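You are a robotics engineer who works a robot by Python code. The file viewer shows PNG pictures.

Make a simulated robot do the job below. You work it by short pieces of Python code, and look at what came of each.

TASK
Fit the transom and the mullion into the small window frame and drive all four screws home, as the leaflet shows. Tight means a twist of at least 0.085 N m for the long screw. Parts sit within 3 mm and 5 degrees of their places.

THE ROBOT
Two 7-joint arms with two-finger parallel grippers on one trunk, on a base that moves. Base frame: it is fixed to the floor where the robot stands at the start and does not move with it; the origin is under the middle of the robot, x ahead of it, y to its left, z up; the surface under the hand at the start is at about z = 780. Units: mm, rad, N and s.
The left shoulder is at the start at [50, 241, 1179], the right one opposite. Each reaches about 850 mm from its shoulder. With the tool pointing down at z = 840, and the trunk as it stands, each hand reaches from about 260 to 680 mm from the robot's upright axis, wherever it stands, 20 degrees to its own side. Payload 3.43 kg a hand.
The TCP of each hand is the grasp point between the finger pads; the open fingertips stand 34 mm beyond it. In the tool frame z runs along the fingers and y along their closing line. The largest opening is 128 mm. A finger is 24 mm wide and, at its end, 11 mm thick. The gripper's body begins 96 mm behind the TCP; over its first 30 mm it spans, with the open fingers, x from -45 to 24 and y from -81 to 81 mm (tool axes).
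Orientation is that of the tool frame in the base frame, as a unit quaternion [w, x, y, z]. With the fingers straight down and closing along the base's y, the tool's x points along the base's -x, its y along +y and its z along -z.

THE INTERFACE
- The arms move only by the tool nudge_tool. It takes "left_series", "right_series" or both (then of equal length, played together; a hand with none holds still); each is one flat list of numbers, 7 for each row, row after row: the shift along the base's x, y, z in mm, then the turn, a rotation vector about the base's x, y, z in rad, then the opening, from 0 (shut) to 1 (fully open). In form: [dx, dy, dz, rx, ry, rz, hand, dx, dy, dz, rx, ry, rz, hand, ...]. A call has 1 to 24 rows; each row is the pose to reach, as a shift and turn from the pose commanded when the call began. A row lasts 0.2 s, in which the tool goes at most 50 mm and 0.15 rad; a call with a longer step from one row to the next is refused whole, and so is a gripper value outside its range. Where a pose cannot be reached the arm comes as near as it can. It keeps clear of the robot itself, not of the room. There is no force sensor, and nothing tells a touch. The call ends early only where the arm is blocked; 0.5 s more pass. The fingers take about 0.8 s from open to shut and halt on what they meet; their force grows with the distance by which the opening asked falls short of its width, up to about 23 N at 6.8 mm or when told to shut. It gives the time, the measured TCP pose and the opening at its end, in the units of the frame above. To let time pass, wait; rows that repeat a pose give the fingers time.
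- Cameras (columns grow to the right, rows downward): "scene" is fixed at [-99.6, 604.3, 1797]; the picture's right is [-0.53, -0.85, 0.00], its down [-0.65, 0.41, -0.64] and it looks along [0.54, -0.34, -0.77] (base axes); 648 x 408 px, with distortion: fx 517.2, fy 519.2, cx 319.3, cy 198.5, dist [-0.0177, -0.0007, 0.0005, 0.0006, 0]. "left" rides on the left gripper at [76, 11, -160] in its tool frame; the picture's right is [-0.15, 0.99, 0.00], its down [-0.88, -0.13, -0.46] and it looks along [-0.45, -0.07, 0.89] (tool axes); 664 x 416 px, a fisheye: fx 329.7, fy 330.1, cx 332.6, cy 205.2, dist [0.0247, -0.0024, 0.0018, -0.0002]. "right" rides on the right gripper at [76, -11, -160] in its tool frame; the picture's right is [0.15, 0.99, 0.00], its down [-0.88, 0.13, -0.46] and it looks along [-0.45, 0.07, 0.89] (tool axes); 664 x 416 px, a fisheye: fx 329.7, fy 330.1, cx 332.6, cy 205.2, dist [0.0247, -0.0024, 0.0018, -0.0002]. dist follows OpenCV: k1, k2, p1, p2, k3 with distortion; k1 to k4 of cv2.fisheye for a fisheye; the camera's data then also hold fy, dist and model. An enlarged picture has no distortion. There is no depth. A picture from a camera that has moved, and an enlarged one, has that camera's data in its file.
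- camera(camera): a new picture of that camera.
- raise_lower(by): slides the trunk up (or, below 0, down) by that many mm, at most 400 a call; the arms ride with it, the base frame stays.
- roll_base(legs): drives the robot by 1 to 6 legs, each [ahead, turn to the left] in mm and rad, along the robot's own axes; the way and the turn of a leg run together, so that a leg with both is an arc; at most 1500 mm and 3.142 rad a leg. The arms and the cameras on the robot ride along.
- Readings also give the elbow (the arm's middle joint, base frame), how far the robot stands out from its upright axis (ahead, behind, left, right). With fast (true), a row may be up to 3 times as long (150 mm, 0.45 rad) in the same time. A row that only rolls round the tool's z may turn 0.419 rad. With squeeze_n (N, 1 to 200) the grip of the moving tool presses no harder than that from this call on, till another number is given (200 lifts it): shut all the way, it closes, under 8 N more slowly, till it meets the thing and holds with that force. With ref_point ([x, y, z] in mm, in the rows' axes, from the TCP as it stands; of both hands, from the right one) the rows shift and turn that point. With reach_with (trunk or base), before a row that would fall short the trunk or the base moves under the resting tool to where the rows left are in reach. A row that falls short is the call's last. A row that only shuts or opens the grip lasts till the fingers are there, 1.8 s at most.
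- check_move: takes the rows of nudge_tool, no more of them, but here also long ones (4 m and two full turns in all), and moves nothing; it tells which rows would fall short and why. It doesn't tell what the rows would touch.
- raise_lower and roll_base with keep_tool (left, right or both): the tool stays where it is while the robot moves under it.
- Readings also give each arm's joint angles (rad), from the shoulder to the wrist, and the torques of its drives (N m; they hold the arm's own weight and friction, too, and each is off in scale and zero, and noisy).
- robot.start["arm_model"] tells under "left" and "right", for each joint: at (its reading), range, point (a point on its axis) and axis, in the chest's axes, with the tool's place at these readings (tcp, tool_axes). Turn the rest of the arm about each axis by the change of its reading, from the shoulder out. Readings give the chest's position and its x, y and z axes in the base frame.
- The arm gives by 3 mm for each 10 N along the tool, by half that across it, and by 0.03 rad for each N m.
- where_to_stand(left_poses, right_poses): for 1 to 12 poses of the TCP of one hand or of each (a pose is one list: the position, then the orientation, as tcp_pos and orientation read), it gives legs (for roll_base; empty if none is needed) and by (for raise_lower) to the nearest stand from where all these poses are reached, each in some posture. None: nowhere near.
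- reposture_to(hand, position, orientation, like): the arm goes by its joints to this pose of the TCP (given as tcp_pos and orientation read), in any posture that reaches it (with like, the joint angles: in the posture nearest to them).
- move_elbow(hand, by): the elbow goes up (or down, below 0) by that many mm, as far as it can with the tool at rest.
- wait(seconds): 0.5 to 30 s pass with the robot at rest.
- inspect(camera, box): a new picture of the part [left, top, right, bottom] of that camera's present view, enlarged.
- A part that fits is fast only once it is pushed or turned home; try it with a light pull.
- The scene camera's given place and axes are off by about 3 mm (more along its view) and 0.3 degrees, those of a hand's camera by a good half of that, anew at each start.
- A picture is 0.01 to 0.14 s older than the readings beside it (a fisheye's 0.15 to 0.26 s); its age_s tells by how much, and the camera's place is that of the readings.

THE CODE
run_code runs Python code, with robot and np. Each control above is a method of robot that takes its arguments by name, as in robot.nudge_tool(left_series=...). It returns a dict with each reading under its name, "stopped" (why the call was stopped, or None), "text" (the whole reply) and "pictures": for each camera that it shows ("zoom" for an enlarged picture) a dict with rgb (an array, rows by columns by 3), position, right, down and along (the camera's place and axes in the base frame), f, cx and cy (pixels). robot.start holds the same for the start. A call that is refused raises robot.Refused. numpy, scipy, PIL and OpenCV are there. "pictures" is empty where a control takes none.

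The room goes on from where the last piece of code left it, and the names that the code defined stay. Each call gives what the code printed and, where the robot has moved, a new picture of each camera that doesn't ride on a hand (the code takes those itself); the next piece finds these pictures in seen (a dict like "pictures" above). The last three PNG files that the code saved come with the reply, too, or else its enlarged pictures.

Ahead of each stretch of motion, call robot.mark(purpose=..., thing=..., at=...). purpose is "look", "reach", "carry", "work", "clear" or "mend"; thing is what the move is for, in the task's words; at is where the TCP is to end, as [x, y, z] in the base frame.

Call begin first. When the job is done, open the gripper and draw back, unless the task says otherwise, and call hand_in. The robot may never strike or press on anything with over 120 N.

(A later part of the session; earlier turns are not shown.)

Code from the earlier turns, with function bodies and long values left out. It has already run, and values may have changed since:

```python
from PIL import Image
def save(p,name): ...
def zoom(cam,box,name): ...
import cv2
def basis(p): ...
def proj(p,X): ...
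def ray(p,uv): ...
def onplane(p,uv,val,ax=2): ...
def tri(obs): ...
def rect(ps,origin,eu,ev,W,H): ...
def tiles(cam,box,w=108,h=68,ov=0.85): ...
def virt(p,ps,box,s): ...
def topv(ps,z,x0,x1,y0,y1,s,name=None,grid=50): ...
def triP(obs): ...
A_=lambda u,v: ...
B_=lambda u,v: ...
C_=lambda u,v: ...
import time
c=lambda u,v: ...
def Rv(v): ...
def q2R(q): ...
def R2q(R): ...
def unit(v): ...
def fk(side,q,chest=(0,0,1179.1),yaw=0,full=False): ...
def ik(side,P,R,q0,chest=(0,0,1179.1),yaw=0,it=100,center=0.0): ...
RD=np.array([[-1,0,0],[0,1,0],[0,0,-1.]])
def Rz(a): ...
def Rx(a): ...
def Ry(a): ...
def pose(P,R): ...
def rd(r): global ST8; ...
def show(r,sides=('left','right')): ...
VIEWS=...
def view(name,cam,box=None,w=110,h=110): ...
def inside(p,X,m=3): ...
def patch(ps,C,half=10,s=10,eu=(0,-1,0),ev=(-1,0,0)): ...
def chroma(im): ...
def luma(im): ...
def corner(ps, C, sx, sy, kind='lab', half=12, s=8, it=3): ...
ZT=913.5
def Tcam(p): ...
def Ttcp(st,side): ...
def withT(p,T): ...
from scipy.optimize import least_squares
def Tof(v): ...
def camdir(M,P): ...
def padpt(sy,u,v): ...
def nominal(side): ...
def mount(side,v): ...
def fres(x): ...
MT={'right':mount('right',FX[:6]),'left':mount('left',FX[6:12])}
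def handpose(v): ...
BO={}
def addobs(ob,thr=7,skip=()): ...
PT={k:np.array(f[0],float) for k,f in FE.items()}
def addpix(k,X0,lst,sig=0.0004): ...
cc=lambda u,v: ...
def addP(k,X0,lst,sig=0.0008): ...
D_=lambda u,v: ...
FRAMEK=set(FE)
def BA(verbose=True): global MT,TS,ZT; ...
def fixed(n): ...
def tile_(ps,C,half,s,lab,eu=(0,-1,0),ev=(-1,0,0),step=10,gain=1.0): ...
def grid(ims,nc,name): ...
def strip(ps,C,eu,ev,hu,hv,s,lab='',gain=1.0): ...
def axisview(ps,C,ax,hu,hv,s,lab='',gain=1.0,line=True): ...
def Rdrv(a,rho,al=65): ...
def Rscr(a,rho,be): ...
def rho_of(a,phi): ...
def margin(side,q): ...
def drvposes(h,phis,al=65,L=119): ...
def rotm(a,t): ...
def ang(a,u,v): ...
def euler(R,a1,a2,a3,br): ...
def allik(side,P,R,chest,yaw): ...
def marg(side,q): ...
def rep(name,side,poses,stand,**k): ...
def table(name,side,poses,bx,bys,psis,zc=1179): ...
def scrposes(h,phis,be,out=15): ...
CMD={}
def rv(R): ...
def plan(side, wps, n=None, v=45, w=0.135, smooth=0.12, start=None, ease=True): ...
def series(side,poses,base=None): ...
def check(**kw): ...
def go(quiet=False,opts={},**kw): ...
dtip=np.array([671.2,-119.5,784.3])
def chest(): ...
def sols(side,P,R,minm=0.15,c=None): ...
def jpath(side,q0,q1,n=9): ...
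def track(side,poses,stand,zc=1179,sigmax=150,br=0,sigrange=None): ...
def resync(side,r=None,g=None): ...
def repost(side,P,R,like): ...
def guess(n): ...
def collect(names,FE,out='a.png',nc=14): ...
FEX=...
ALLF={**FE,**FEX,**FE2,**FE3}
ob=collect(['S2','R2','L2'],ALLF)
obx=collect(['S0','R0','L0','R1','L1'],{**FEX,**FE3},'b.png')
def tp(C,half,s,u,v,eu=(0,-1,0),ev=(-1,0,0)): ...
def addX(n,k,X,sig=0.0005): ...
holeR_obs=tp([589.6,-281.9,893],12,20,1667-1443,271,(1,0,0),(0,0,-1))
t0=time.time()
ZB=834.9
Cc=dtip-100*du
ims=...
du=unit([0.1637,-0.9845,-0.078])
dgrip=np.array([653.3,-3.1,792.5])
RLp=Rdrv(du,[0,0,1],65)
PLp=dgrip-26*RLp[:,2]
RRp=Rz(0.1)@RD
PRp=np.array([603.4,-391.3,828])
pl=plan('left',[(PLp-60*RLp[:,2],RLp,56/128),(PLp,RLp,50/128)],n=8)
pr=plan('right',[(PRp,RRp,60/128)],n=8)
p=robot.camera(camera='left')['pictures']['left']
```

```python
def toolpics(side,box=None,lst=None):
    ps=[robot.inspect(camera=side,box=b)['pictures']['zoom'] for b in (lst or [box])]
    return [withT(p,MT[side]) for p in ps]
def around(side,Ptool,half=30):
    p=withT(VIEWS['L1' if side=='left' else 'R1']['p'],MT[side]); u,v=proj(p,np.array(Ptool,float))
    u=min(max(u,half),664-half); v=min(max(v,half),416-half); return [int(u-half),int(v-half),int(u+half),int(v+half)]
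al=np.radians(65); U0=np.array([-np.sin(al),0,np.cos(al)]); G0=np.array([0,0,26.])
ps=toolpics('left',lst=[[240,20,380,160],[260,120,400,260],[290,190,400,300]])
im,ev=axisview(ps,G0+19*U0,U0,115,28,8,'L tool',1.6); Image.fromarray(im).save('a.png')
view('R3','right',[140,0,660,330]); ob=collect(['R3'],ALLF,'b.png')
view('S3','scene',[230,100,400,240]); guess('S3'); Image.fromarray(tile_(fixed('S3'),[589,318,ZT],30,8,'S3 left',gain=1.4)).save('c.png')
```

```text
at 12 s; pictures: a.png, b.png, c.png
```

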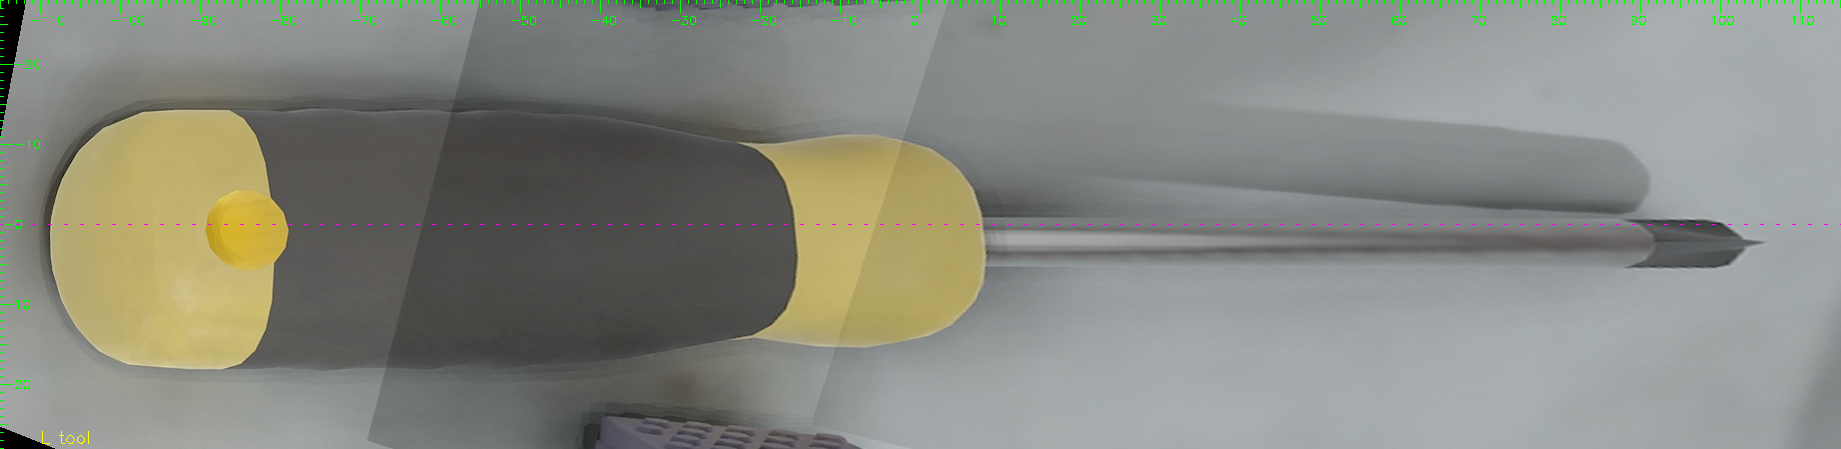

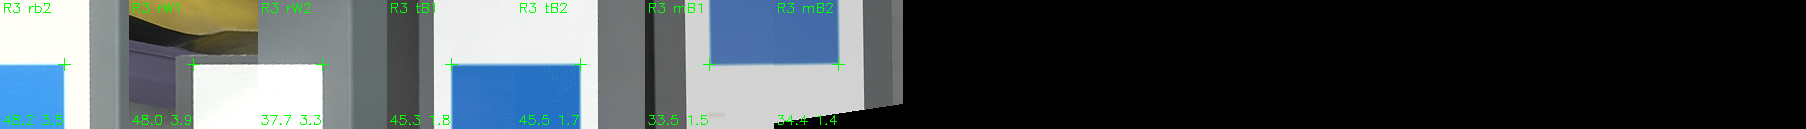

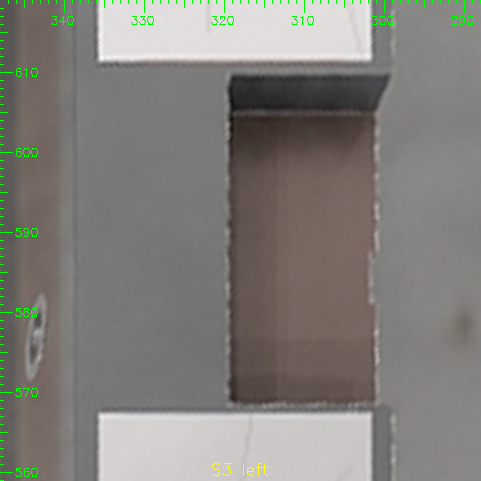

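```python
addobs(ob,thr=10); BA(False); H=VIEWS['R3']['H']; print(H[:3,3],rv(H[:3,:3]@CMD['right'][1].T),ZT)
r=go(left=[(CMD['left'][0],CMD['left'][1],0.0)],right=[(CMD['right'][0],CMD['right'][1],0.0)])
ps=toolpics('left',lst=[[240,20,380,160],[260,120,400,260],[290,190,400,300]])
im,ev=axisview(ps,G0+19*U0,U0,115,28,8,'L tool',1.6); Image.fromarray(im).save('a.png')
p=robot.camera(camera='right')['pictures']['right']; save(p,'r.png'); p=robot.camera(camera='left')['pictures']['left']; save(p,'l.png')
```

```text
[ 605.324  -391.2596  827.1014] [-0.0038 -0.0026  0.0016] 909.8728753381067
left t 12.8 pos [652.0, 5.8, 817.1] err [ 0.2 -0.1  0.3] [-0.0024 -0.0009 -0.0021] gap 26.8 q [1.363, 0.211, -1.698, 1.007, 1.717, -1.026, -0.677] tq [13.16, -0.32, 6.75, 0.81, 0.16, 0.39, -0.18] elbow [426.7, 287.0, 1113.4] chest [74.7, 0.8, 1180.2]
right t 12.8 pos [604.4, -390.2, 828.3] err [1.  1.1 0.3] [-0.002  -0.004   0.0023] gap 39.8 q [1.443, 0.913, -1.754, 1.271, -1.564, 1.274, -2.777] tq [13.33, 1.7, 6.83, -0.19, -0.05, -0.04, 0.14] elbow [327.5, -473.3, 1152.4] chest [74.7, 0.8, 1180.2]
at 13 s; pictures: scene, a.png, r.png, l.png
```

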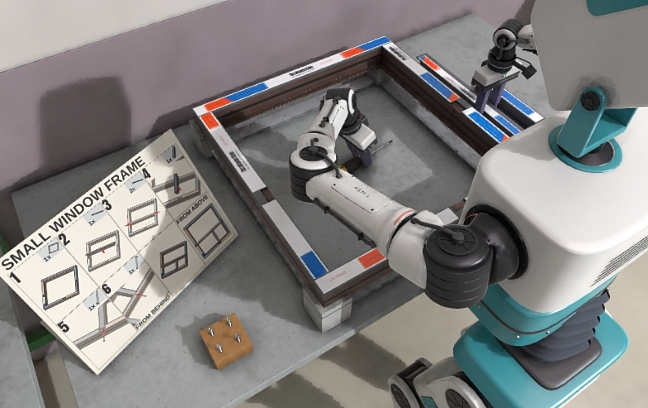

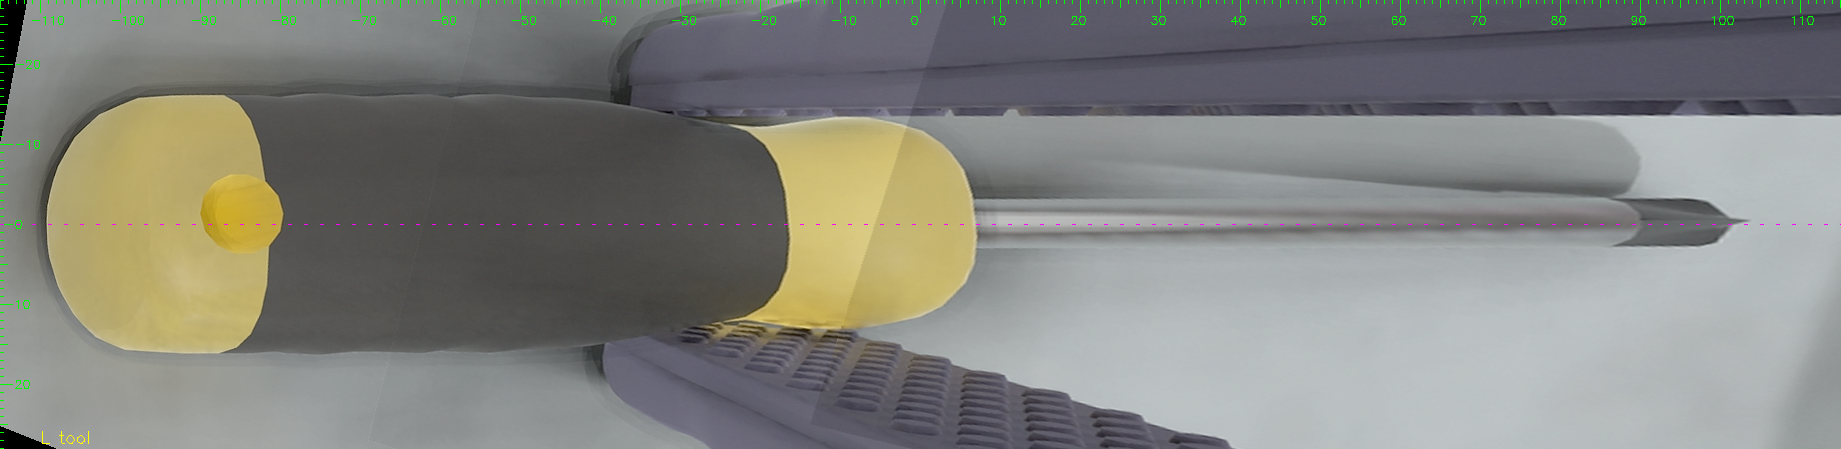

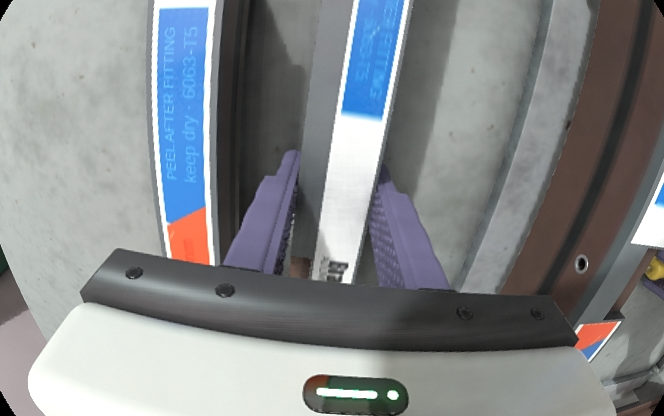

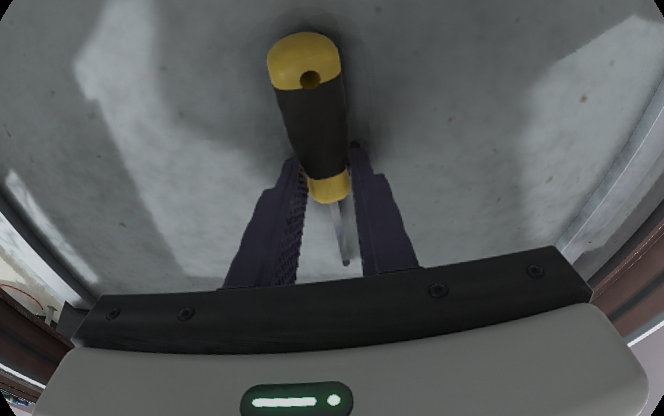

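```python
RT_=Rz(-90+0.09)@RD
PLo=np.array([440,425,1040.])
pl=plan('left',[(PLp+[-5,10,190],RLp,0),(PLo,RLp,0)],n=20)
pl=pl+[pl[-1]]*3
pr=plan('right',[(PRp+[0,0,165],RRp,0),(np.array([589.3,26,993]),RT_,0),(np.array([589.3,26,968]),RT_,0)],n=23,v=35,w=0.11,smooth=0.06)
for a,b in zip(pl,pr):
    e=b[1]@np.array([290,0,0]); print(np.round(a[0]),np.round(b[0]),np.round(b[0]+e),np.round(b[0]-e))
check(left=pl,right=pr);
```

```text
[651.   7. 837.] [ 603. -391.  847.] [ 313. -392.  847.] [ 893. -391.  847.]
[650.   9. 871.] [ 603. -391.  878.] [ 313. -392.  878.] [ 893. -391.  878.]
[649.  11. 906.] [ 603. -391.  910.] [ 313. -392.  910.] [ 893. -391.  910.]
[648.  13. 939.] [ 603. -391.  941.] [ 313. -392.  941.] [ 893. -391.  941.]
[644.  21. 966.] [ 603. -388.  969.] [ 313. -386.  969.] [ 893. -391.  969.]
[637.  35. 987.] [ 603. -377.  986.] [ 313. -361.  986.] [ 893. -392.  986.]
[ 628.   54. 1002.] [ 602. -356.  993.] [ 315. -319.  993.] [ 890. -394.  993.]
[ 615.   79. 1011.] [ 601. -330.  993.] [ 319. -264.  993.] [ 884. -396.  993.]
[ 600.  108. 1014.] [ 600. -304.  993.] [ 326. -211.  993.] [ 875. -397.  993.]
[ 585.  139. 1017.] [ 600. -278.  993.] [ 335. -158.  993.] [ 864. -398.  993.]
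[ 569.  169. 1019.] [ 599. -252.  993.] [ 348. -106.  993.] [ 850. -397.  993.]
[ 554.  200. 1022.] [ 598. -225.  993.] [362. -56. 993.] [ 833. -395.  993.]
[ 539.  230. 1024.] [ 597. -199.  993.] [379.  -8. 993.] [ 815. -391.  993.]
[ 523.  261. 1027.] [ 596. -173.  993.] [398.  39. 993.] [ 794. -385.  993.]
[ 508.  291. 1029.] [ 595. -147.  993.] [419.  84. 993.] [ 771. -377.  993.]
[ 492.  321. 1032.] [ 594. -121.  993.] [442. 126. 993.] [ 747. -367.  993.]
[ 477.  352. 1034.] [593. -94. 993.] [466. 166. 993.] [ 721. -355.  993.]
[ 462.  382. 1037.] [592. -68. 993.] [491. 203. 993.] [ 694. -340.  993.]
[ 446.  413. 1039.] [592. -42. 993.] [518. 238. 993.] [ 666. -323.  993.]
[ 440.  425. 1040.] [591. -16. 993.] [545. 270. 993.] [ 637. -302.  993.]
[ 440.  425. 1040.] [590.   7. 989.] [569. 296. 989.] [ 611. -282.  989.]
[ 440.  425. 1040.] [589.  26. 981.] [589. 316. 981.] [ 590. -264.  981.]
[ 440.  425. 1040.] [589.  26. 968.] [589. 316. 968.] [ 590. -264.  968.]
every row is in reach
at 13 s; pictures: scene
```

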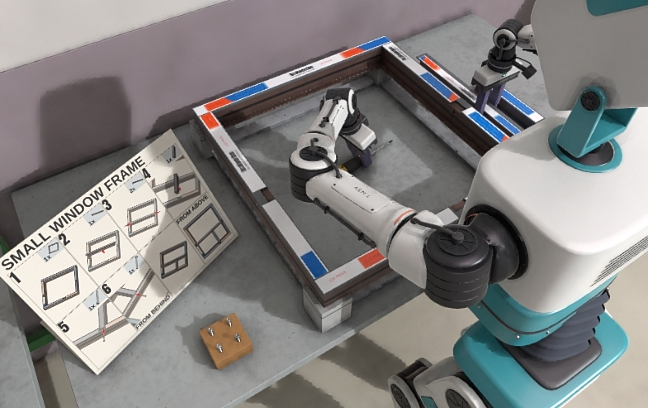

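```python
pl=plan('left',[(PLp+[-5,10,190],RLp,0),(PLo,RLp,0)],n=16)
robot.mark(purpose='carry',thing='transom',at=[589.3,26,903])
r=go(left=pl,right=pr)
p=robot.camera(camera='right')['pictures']['right']; save(p,'r.png'); p=robot.camera(camera='left')['pictures']['left']; save(p,'l.png')
```

```text
left t 18.0 pos [440.7, 425.7, 1038.5] err [ 0.7  0.7 -1.5] [-0.0024 -0.0009 -0.0021] gap 0.1 q [1.728, 1.585, -1.459, 1.801, 1.967, -1.684, -1.119] tq [4.83, -1.33, 7.53, 0.25, 0.27, 0.17, -0.16] elbow [141.0, 552.7, 1179.4] chest [75.6, 0.1, 1176.1]
right t 18.0 pos [588.8, 27.8, 966.1] err [-0.5  1.8 -1.9] [ 0.0042 -0.0014  0.0055] gap 39.8 q [1.719, 0.028, -1.719, 1.134, -1.374, 1.501, -0.487] tq [18.77, 1.0, 8.34, -1.73, 0.01, -0.07, 0.13] elbow [433.8, -230.4, 1220.0] chest [75.6, 0.1, 1176.1]
at 18 s; pictures: scene, r.png, l.png
```

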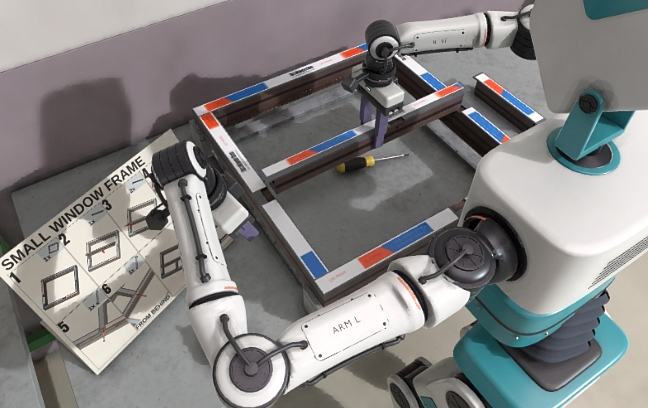

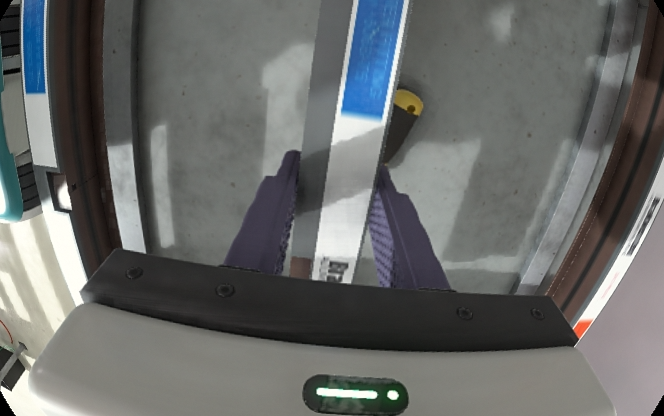

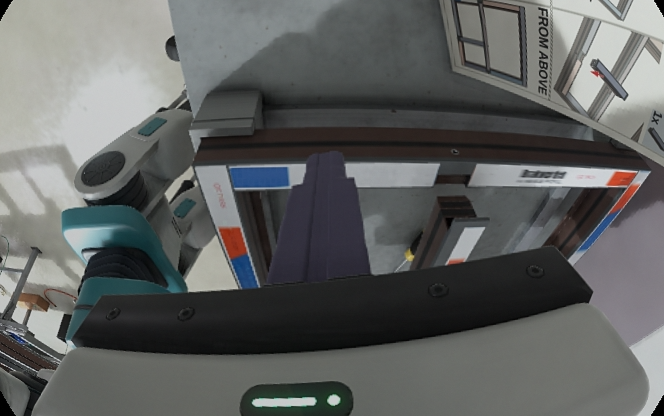

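```python
view('S4','scene',[230,60,500,210]); view('R4','right',[0,0,460,260]); view('L4','left',[190,120,660,290])
ob=collect(['S4','R4','L4'],{k:v for k,v in ALLF.items() if k[0] not in 'tm'},'b.png')
a=topv(fixed('S4'),795,560,760,-160,120,6,None,10); b=topv(fixed('R4'),795,560,760,-160,120,6,None,10)
Image.fromarray(a).save('a.png'); Image.fromarray(b).save('c.png')
```

```text
at 18 s; pictures: b.png, a.png, c.png
```

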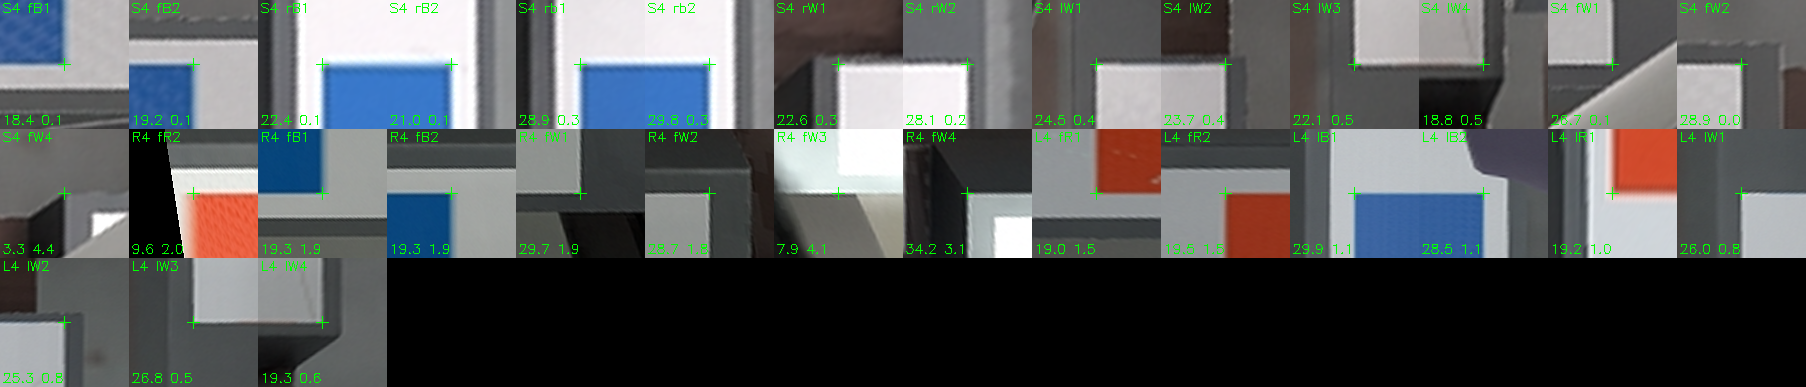

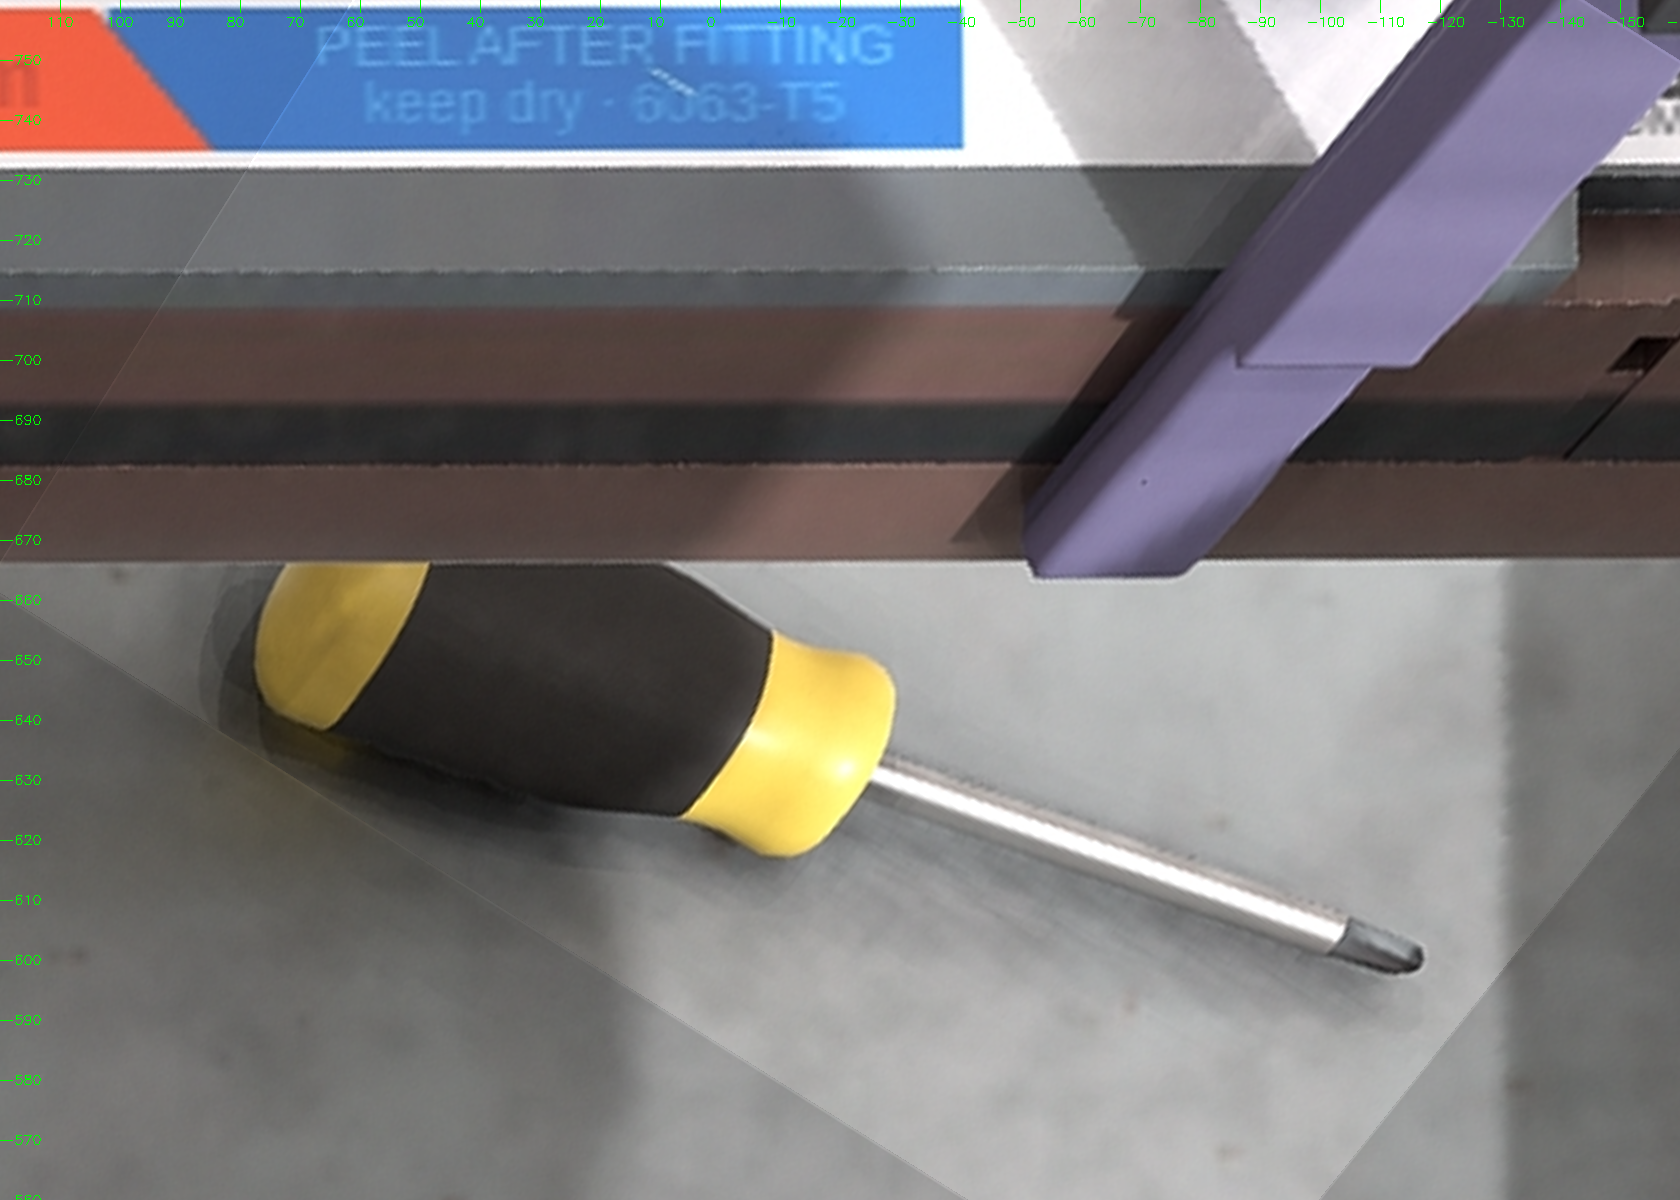

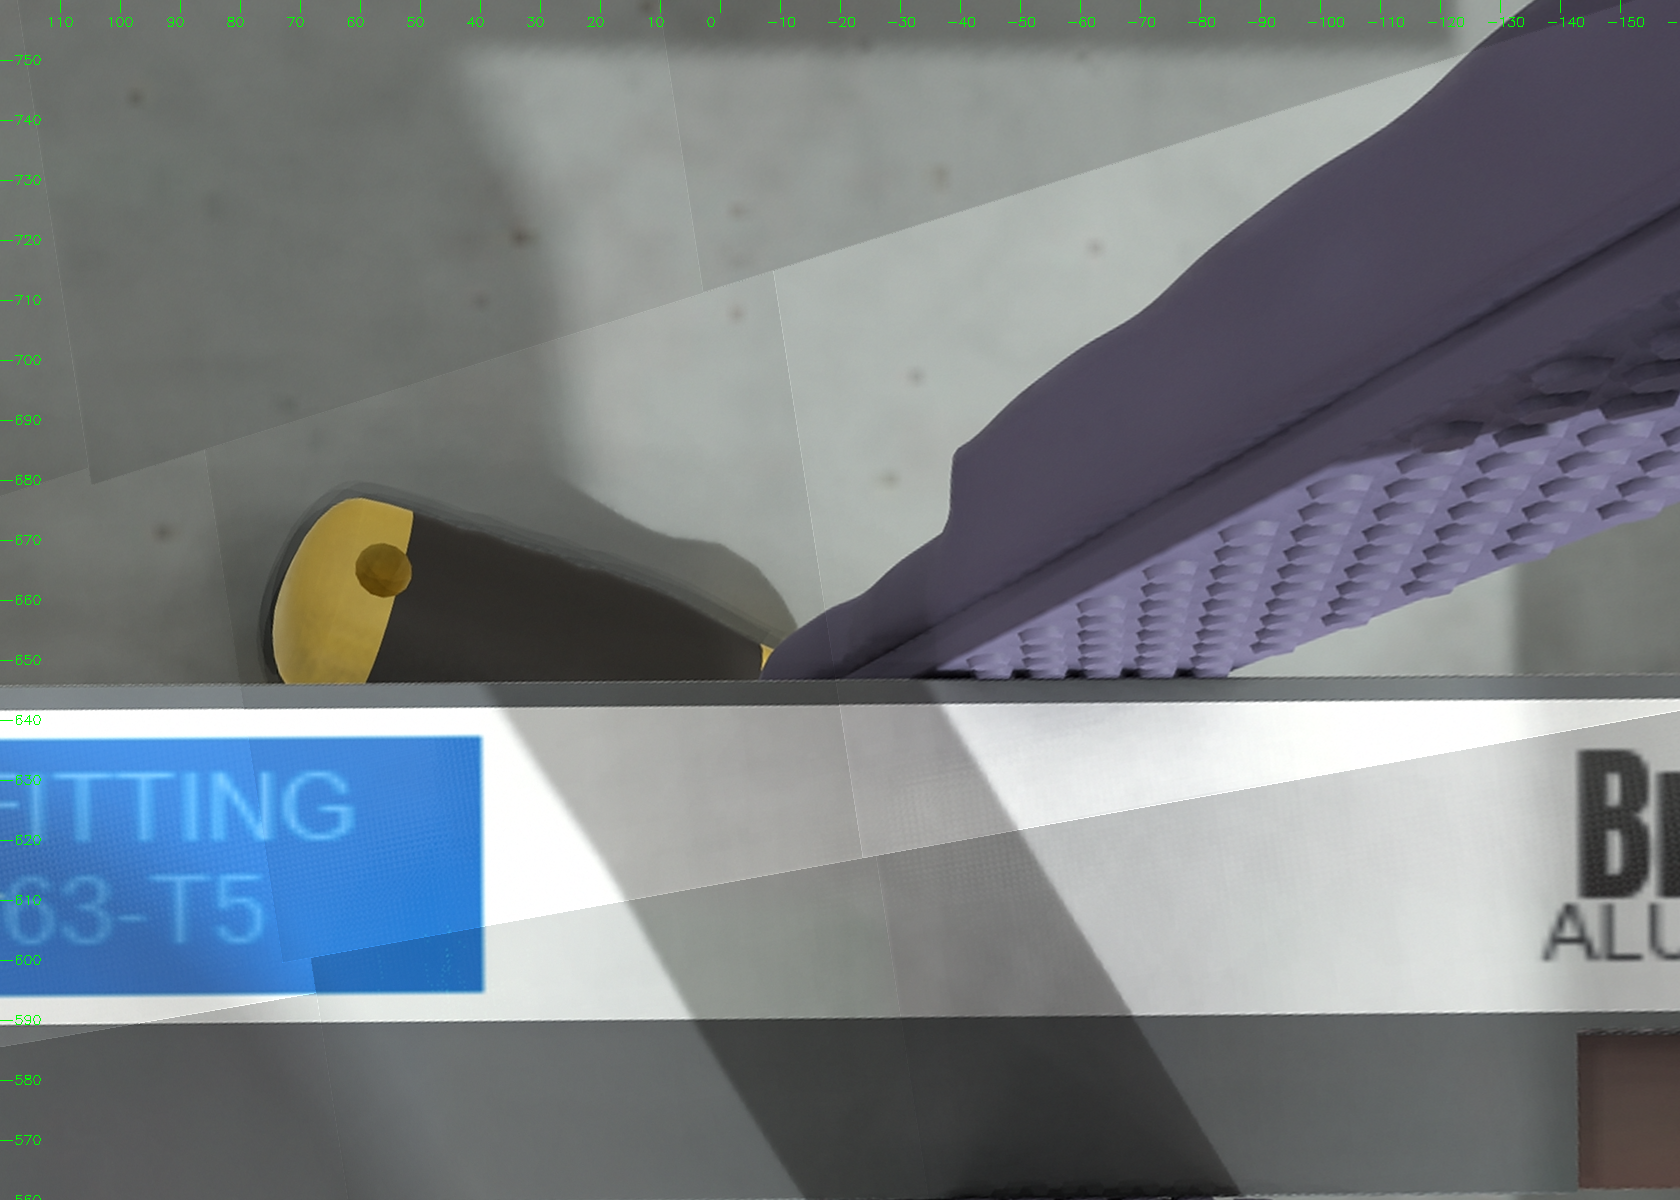

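```python
addobs(ob,thr=10,skip=[('R4','fW4'),('R4','fW3')]); BA(False); print(ZT,PT['tB1'],PT['tR1'])
ZB=np.mean([PT[k][2] for k in ('tB1','tB2','tR1','tR2')]); print('ZB',ZB)
FT={'tW1':([323,-373.4,ZB],1,-1,'tape'),'tW2':([323,-397.7,ZB],1,1,'tape'),'tW3':([884,-372.6,ZB],-1,-1,'tape'),'tW4':([884,-397,ZB],-1,1,'tape'),'tE1':([884,-375,ZB],-1,-1),'tE2':([884,-394.5,ZB],-1,1)}
obt=collect(['R0','R1','S0','S2'],{k:FT[k] for k in ('tW1','tW2')},'a.png')
for k,v in obt.items(): print(k,v)
ims=[tile_(fixed(n),[878,-388,ZB],22,10,n,gain=1.2) for n in ('S0','S2')]
zt4=966.1+ZB-827.3
ims+=[tile_(fixed('S4'),[589,-250,zt4],25,9,'S4 right'),tile_(fixed('S4'),[589,305,zt4],25,9,'S4 left'),tile_(fixed('L4'),[589,305,zt4],25,9,'L4 left'),tile_(fixed('R4'),[589,72,zt4],25,9,'R4')]
grid(ims,3,'b.png'); print(zt4)
```

```text
909.8857343845062 [ 558.0991 -374.7734  835.2517] [ 382.6774 -374.9378  835.3777]
ZB 835.3488029163747
('R0', 'tW1') (array([ 322.8533, -372.5724,  835.3488]), np.float64(24.487270040137545))
('R1', 'tW1') (array([ 322.7209, -372.7931,  835.3488]), np.float64(25.027230364996413))
('R1', 'tW2') (array([ 322.7321, -396.9511,  835.3488]), np.float64(24.327299105097907))
974.1488029163747
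at 18 s; pictures: a.png, b.png
```

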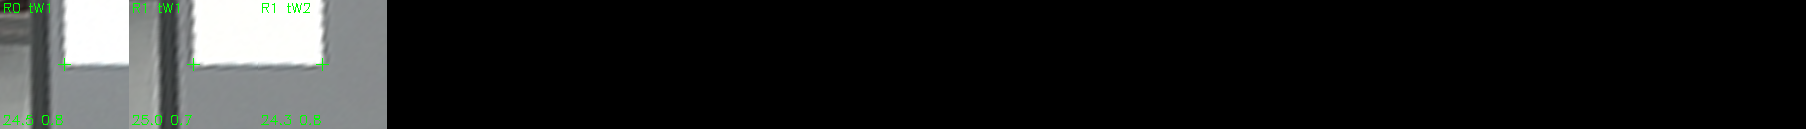

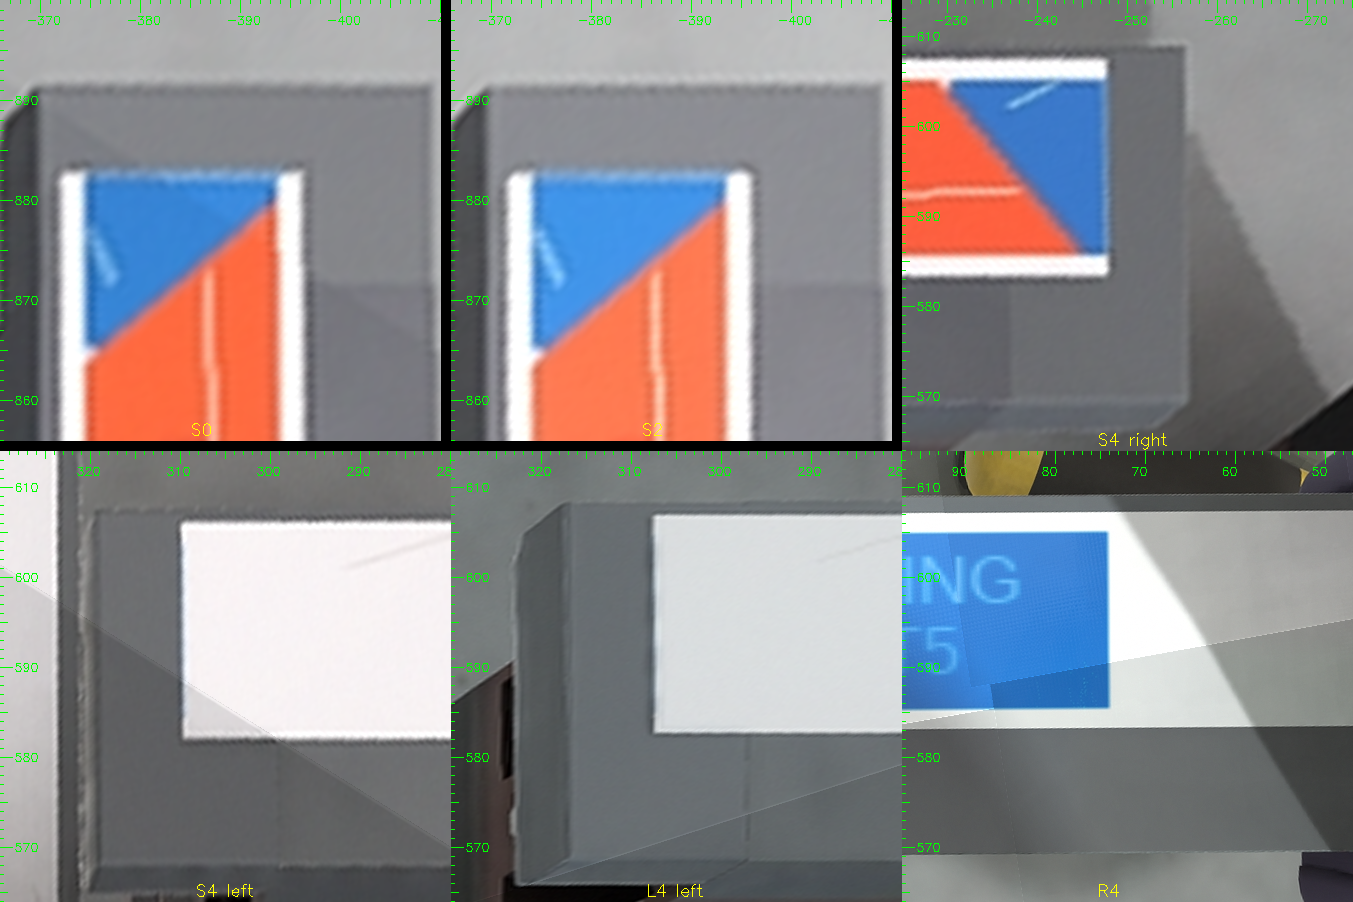

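```python
c0=np.array([602.75,-390.2,ZB]); Rb=Rz(0.11)
TW={'tW1':([322.8,-372.7],1,-1,'tape'),'tW2':([322.73,-396.95],1,1,'tape'),'tR1':(PT['tR1'][:2],1,-1,'lab'),'tR2':(PT['tR2'][:2],1,1,'lab'),'tB1':(PT['tB1'][:2],-1,-1,'lab'),'tB2':(PT['tB2'][:2],-1,1,'lab')}
TM={k:(Rb.T@(np.r_[v[0],ZB]-c0),)+v[1:] for k,v in TW.items()}
TM['tW3']=(np.array([280.1,TM['tW1'][0][1],0]),-1,-1,'tape2'); TM['tW4']=(np.array([280.1,TM['tW2'][0][1],0]),-1,1,'tape2')
for k,v in TM.items(): print(k,v[0])
def corner2(ps,C,sx,sy,ax):
    # tape corner next to a label: the long edge from the white margin, the end edge from the margin only
    C=np.array(C,float); s=10; half=10
    for it in range(3):
        e_l=np.array([sx,0,0.]) if ax==0 else np.array([0,sy,0.]); e_w=np.array([0,sy,0.]) if ax==0 else np.array([sx,0,0.])
        g=cv2.GaussianBlur(luma(patch(ps,C,half,s,eu=e_w,ev=e_l)),(0,0),1.0); c=half*s; w=int((4 if it==0 else 1.2)*s)
        def edge(prof):
            d=np.gradient(prof); i=int(np.argmax(d[c-w:c+w+1]))+c-w; ww=np.clip(d[i-6:i+7]-0.3*d[i],0,None); return ((np.arange(i-6,i+7)*ww).sum()/max(ww.sum(),1e-9)-c)/s,d[i]
        dw,e1=edge(g[c+50:c+95].mean(0)); k=int(round(c+dw*s)); dl,e2=edge(g[:,k+7:k+17].mean(1)); C=C+dw*e_w+dl*e_l
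    return C,min(e1,e2)*1.5,patch(ps,C,8,8)
def bodyobs(model,Tb,names,out='a.png',skip=()):
    ims=[]; O=[]
    for n in names:
        if 'T' not in VIEWS[n]: guess(n)
        ps=fixed(n)
        for k,(X,sx,sy,kind) in model.items():
            Xw=Tb[:3,:3]@X+Tb[:3,3]; sw=np.sign(np.round(Tb[:3,:3]@[sx,sy,0])).astype(int)
            if (n,k) in skip or not any(inside(p,Xw) for p in ps[1:]): continue
            C,e,im=corner2(ps,Xw,sw[0],sw[1],int(np.argmax(np.abs(Tb[:3,0])))) if kind=='tape2' else corner(ps,Xw,sw[0],sw[1],kind); im=im.copy()
            if e<9: continue
            cv2.drawMarker(im,(64,64),(0,255,0),cv2.MARKER_CROSS,12,1); cv2.putText(im,'%s %s'%(n,k),(2,12),0,0.45,(0,255,0),1); cv2.putText(im,'%.1f %.1f'%(e,np.linalg.norm(C-Xw)),(2,124),0,0.45,(0,255,0),1); ims.append(im)
            O.append((n,k,X,VIEWS[n]['T'][:3,3].copy(),C))
    grid(ims,12,out); return O
def bodyfit(O,Tb,prior=(3,3,3,0.01,0.01,0.01)):
    def T_(x): T=Tb.copy(); T[:3,3]+=x[:3]; T[:3,:3]=Rv(x[3:])@T[:3,:3]; return T
    def res(x):
        T=T_(x); return np.r_[np.concatenate([np.cross(unit(C-o),T[:3,:3]@X+T[:3,3]-o)/0.2 for n,k,X,o,C in O]),x/np.array(prior)]
    s=least_squares(res,np.zeros(6),x_scale=[1,1,1,.003,.003,.003],loss='soft_l1'); print([(o[0],o[1],round(float(np.linalg.norm(s.fun[3*i:3*i+3])*0.2),2)) for i,o in enumerate(O)]); return T_(s.x)
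def mkT(P,R): T=np.eye(4); T[:3,:3]=R; T[:3,3]=P; return T
def ends(T,L=289): print('centre',np.round(T[:3,3],2),'ends',np.round(T[:3,3]-L*T[:3,0],2),np.round(T[:3,3]+L*T[:3,0],2),'roll',round(T[2,1],4))
Tb=mkT([589,29.5,974.1],Rz(-89.8))
O=bodyobs(TM,Tb,['S4','L4','R4']); Tb=bodyfit(O,Tb); ends(Tb)
print('hand',VIEWS['R4']['H'][:3,3],rv(VIEWS['R4']['H'][:3,:3]@CMD['right'][1].T))
for k in ('lW1','lW2','lW3','lW4','rW1','rW2','fW1','fW3'): print(k,PT[k])
grid([tile_(fixed('R2'),[589,-262,ZT],30,8,'R2 right',gain=1.4),tile_(fixed('L4'),[589,318,ZT],30,8,'L4 left',gain=1.6),tile_(fixed('L4'),[589,338.5,890],30,8,'L4 left',eu=(1,0,0),ev=(0,0,-1),gain=1.8)],3,'b.png')
```

```text
tW1 [-279.9159   18.0374    0.    ]
tW2 [-280.0324   -6.2124    0.    ]
tR1 [-220.0429   15.6847    0.    ]
tR2 [-220.1814   -3.6861    0.    ]
tB1 [-44.6212  15.5123   0.    ]
tB2 [-44.6384  -4.1614   0.    ]
tW3 [280.1     18.0374   0.    ]
tW4 [280.1     -6.2124   0.    ]
[('S4', 'tW1', 0.36), ('S4', 'tW2', 0.26), ('S4', 'tR1', 0.63), ('S4', 'tR2', 0.55), ('S4', 'tB1', 0.26), ('S4', 'tB2', 0.37), ('S4', 'tW3', 0.17), ('S4', 'tW4', 0.1), ('L4', 'tW1', 0.43), ('L4', 'tW2', 0.45), ('L4', 'tR1', 0.21), ('L4', 'tR2', 0.16), ('R4', 'tB1', 0.93), ('R4', 'tB2', 0.89)]
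centre [589.34  30.18 973.89] ends [587.19 319.16 975.79] [ 591.49 -258.81  971.99] roll -0.0011
hand [589.7028  27.0081 965.859 ] [ 0.0039 -0.001   0.0058]
lW1 [566.5661 335.5863 909.8838]
lW2 [566.5962 301.5472 909.8829]
lW3 [610.6052 335.6537 909.8897]
lW4 [610.6605 301.6123 909.8901]
rW1 [ 567.2647 -244.8236  909.874 ]
rW2 [ 567.2405 -278.9218  909.8847]
fW1 [311.9199  -5.9493 909.8925]
fW3 [311.957  -56.0082 909.8839]
at 18 s; pictures: a.png, b.png
```

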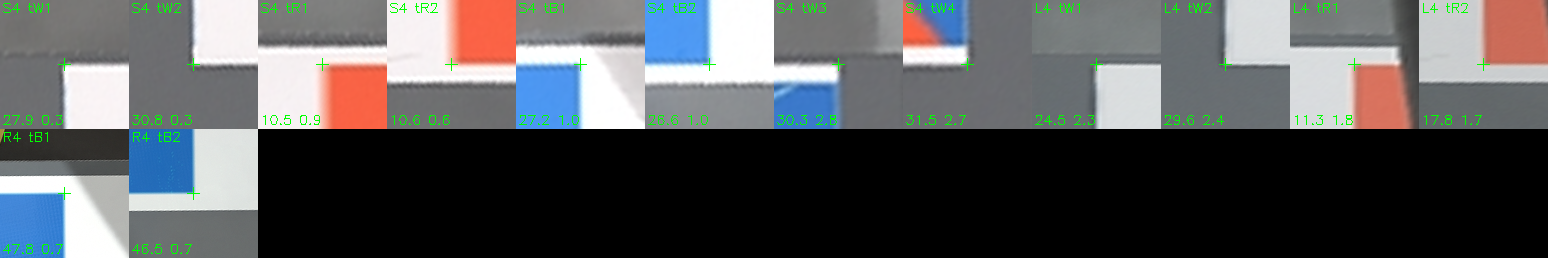

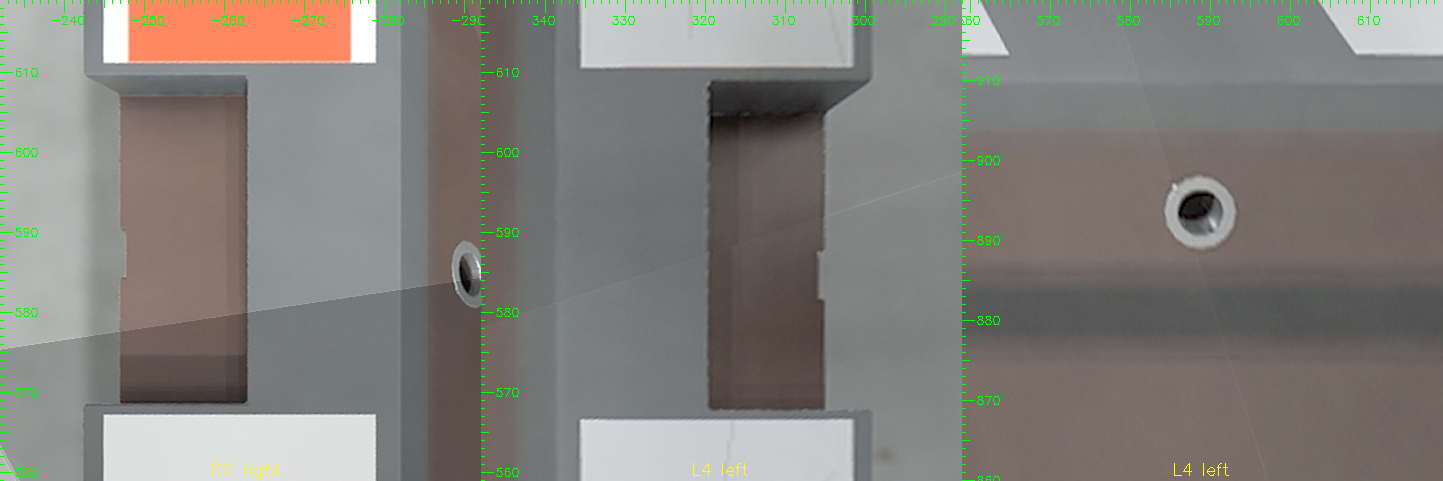

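```python
TT=mkT([588.75,28.35,ZT],Rz(-90+0.07))
def correct(side,Tnow,Tgoal):
    D=Tgoal@np.linalg.inv(Tnow); T=D@mkT(CMD[side][0],CMD[side][1]); return T[:3,3],T[:3,:3]
def up(T,dz): T=T.copy(); T[2,3]+=dz; return T
P,R=correct('right',Tb,TT)
pr=[(P+[0,0,h],R,0) for h in (60,52,40,26,14,9.5)]
r=go(right=pr)
view('S5','scene',[240,70,480,210]); view('L5','left',[400,140,520,270])
VIEWS['L5']['ps']+=tiles('left',[200,140,300,230],w=100,h=90)+tiles('left',[580,140,660,220],w=80,h=80)
ob=collect(['L5'],{k:v for k,v in ALLF.items() if k[0] not in 'tm' and k[:2]!='lW'},'c.png'); print({k:np.round(v[0]-PT[k[1]],2) for k,v in ob.items()})
VIEWS['L5']['T']=VIEWS['L4']['T']
ob=collect(['L5'],{k:v for k,v in ALLF.items() if k[0] not in 'tm'},'c.png'); print({k:np.round(v[0]-PT[k[1]],2) for k,v in ob.items()})
Tb=up(TT,9.5); O=bodyobs(TM,Tb,['S5','L5']); Tb=bodyfit(O,Tb); ends(Tb)
grid([tile_(fixed('S5'),[589,-255,ZT+4],30,8,'S right',gain=1.3),tile_(fixed('S5'),[589,312,ZT+4],30,8,'S left',gain=1.3),tile_(fixed('L5'),[589,312,ZT+4],30,8,'L left',gain=1.6)],3,'b.png')
```

```text
right t 19.5 pos [589.6, 25.5, 913.7] err [0.9 1.4 0.2] [-0.0033 -0.0002  0.0047] gap 39.8 q [1.646, 0.016, -1.789, 1.133, -1.417, 1.414, -0.473] tq [17.87, 2.62, 7.68, -1.43, -0.23, 0.3, 0.11] elbow [433.4, -224.7, 1196.0] chest [76.7, -0.9, 1176.4]
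{('L5', 'fR1'): array([-0.41,  0.25,  0.  ]), ('L5', 'fR2'): array([-0.43,  0.22,  0.  ]), ('L5', 'lB1'): array([-0.3 ,  0.01,  0.  ]), ('L5', 'lB2'): array([-0.34,  0.04,  0.  ]), ('L5', 'lR1'): array([ 0.02, -0.92,  0.  ])}
{('L5', 'fR1'): array([-0.04, -0.72,  0.  ]), ('L5', 'fR2'): array([-0.03, -0.73,  0.  ]), ('L5', 'lB1'): array([ 0.01, -0.73,  0.  ]), ('L5', 'lB2'): array([-0.01, -0.72,  0.  ]), ('L5', 'lR1'): array([ 0.35, -0.9 ,  0.  ]), ('L5', 'lW1'): array([ 0.25, -0.87,  0.  ]), ('L5', 'lW2'): array([ 0.22, -0.89,  0.  ]), ('L5', 'lW3'): array([ 0.3 , -0.87,  0.  ]), ('L5', 'lW4'): array([ 3.21, -0.89,  0.  ])}
[('S5', 'tW1', 0.37), ('S5', 'tW2', 0.34), ('S5', 'tR1', 0.48), ('S5', 'tR2', 0.41), ('S5', 'tB1', 0.18), ('S5', 'tB2', 0.26), ('S5', 'tW4', 0.17), ('L5', 'tW1', 0.27), ('L5', 'tW2', 0.34), ('L5', 'tR1', 0.34), ('L5', 'tR2', 0.09)]
centre [588.44  29.57 921.75] ends [588.24 318.55 918.34] [ 588.63 -259.41  925.16] roll -0.0038
at 20 s; pictures: scene, c.png, a.png, b.png
```

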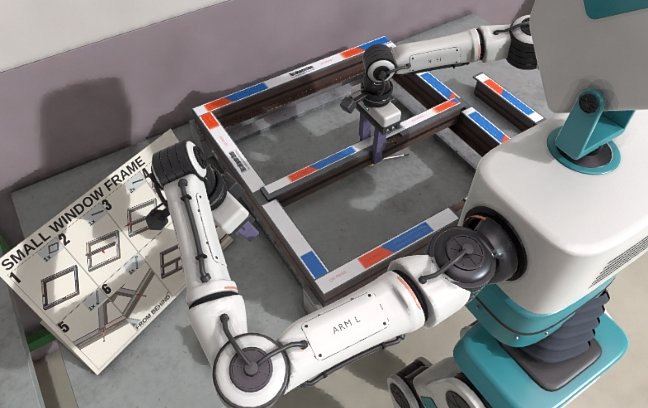

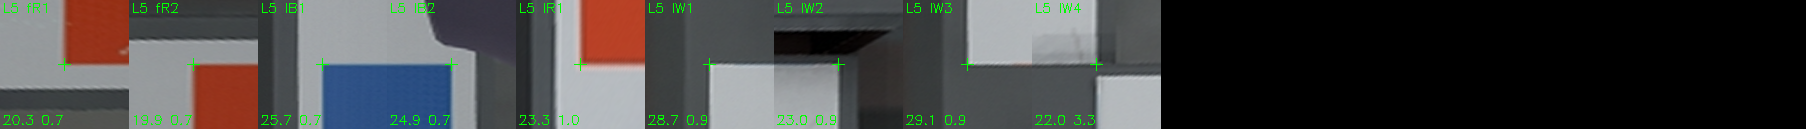

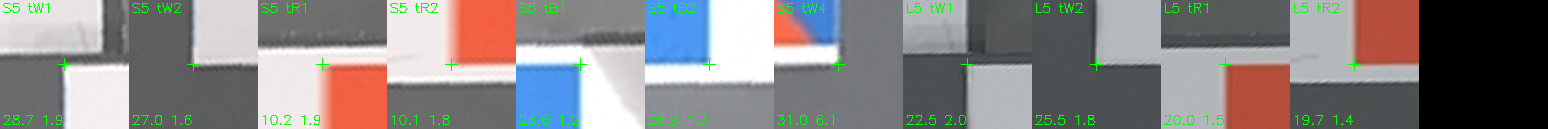

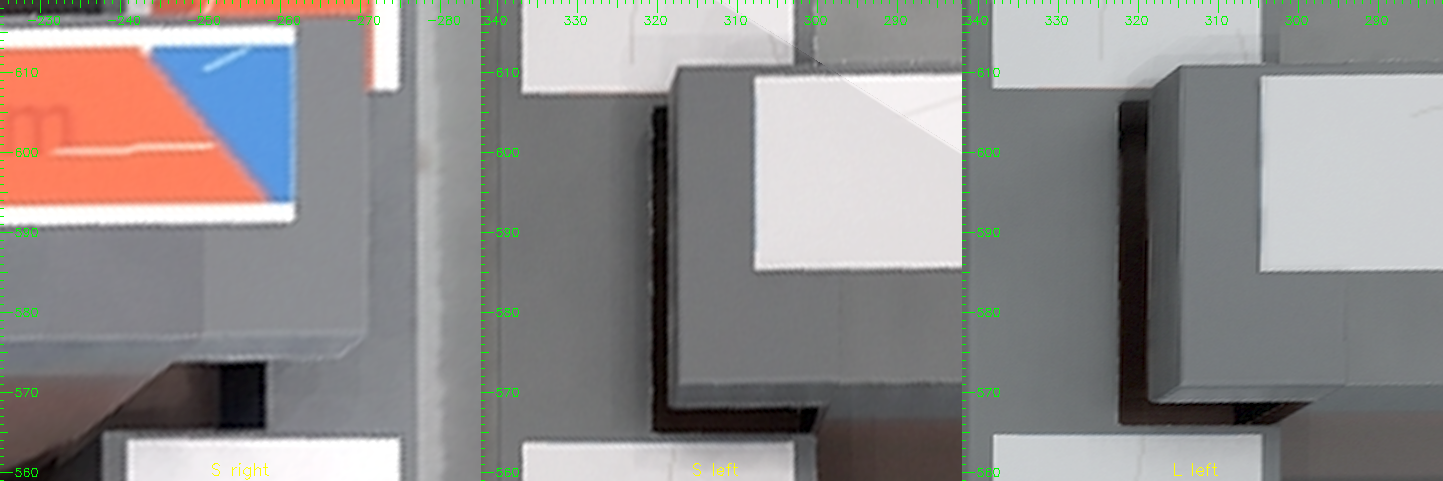

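```python
P,R,_=CMD['right']; R2=Rv([0.006,0,0])@R
pr=[(P+[0.2,-0.6,-5],Rv([0.004,0,0])@R,0),(P+[0.3,-0.8,-10],R2,0),(P+[0.3,-0.8,-13.5],R2,0)]
r=go(right=pr)
view('S6','scene',[240,70,480,210]); view('L6','left',[400,140,520,270]); guess('S6'); guess('L6')
Tb=up(TT,0); O=bodyobs(TM,Tb,['S6','L6']); Tb=bodyfit(O,Tb); ends(Tb)
grid([tile_(fixed('S6'),[589,-255,ZT],30,8,'S right',gain=1.3),tile_(fixed('S6'),[589,312,ZT],30,8,'S left',gain=1.3),tile_(fixed('L6'),[589,312,ZT],30,8,'L left',gain=1.6)],3,'b.png')
```

```text
right t 20.4 pos [588.3, 25.8, 902.7] err [-0.7  2.5  2.7] [0.0034 0.0011 0.0047] gap 39.8 q [1.623, 0.023, -1.792, 1.133, -1.426, 1.391, -0.48] tq [15.42, 2.7, 5.69, -1.24, -0.39, 0.26, 0.4] elbow [436.4, -226.9, 1189.9] chest [75.1, 0.9, 1176.1]
[('S6', 'tW1', 0.2), ('S6', 'tW2', 0.35), ('S6', 'tR1', 0.5), ('S6', 'tR2', 0.08), ('S6', 'tB1', 0.22), ('S6', 'tB2', 0.32), ('S6', 'tW3', 0.07), ('S6', 'tW4', 0.08), ('L6', 'tW1', 0.19), ('L6', 'tW2', 0.07), ('L6', 'tR1', 0.27), ('L6', 'tR2', 0.43)]
centre [589.54  28.22 909.91] ends [589.55 317.22 909.46] [ 589.52 -260.78  910.35] roll -0.0027
at 20 s; pictures: scene, a.png, b.png
```

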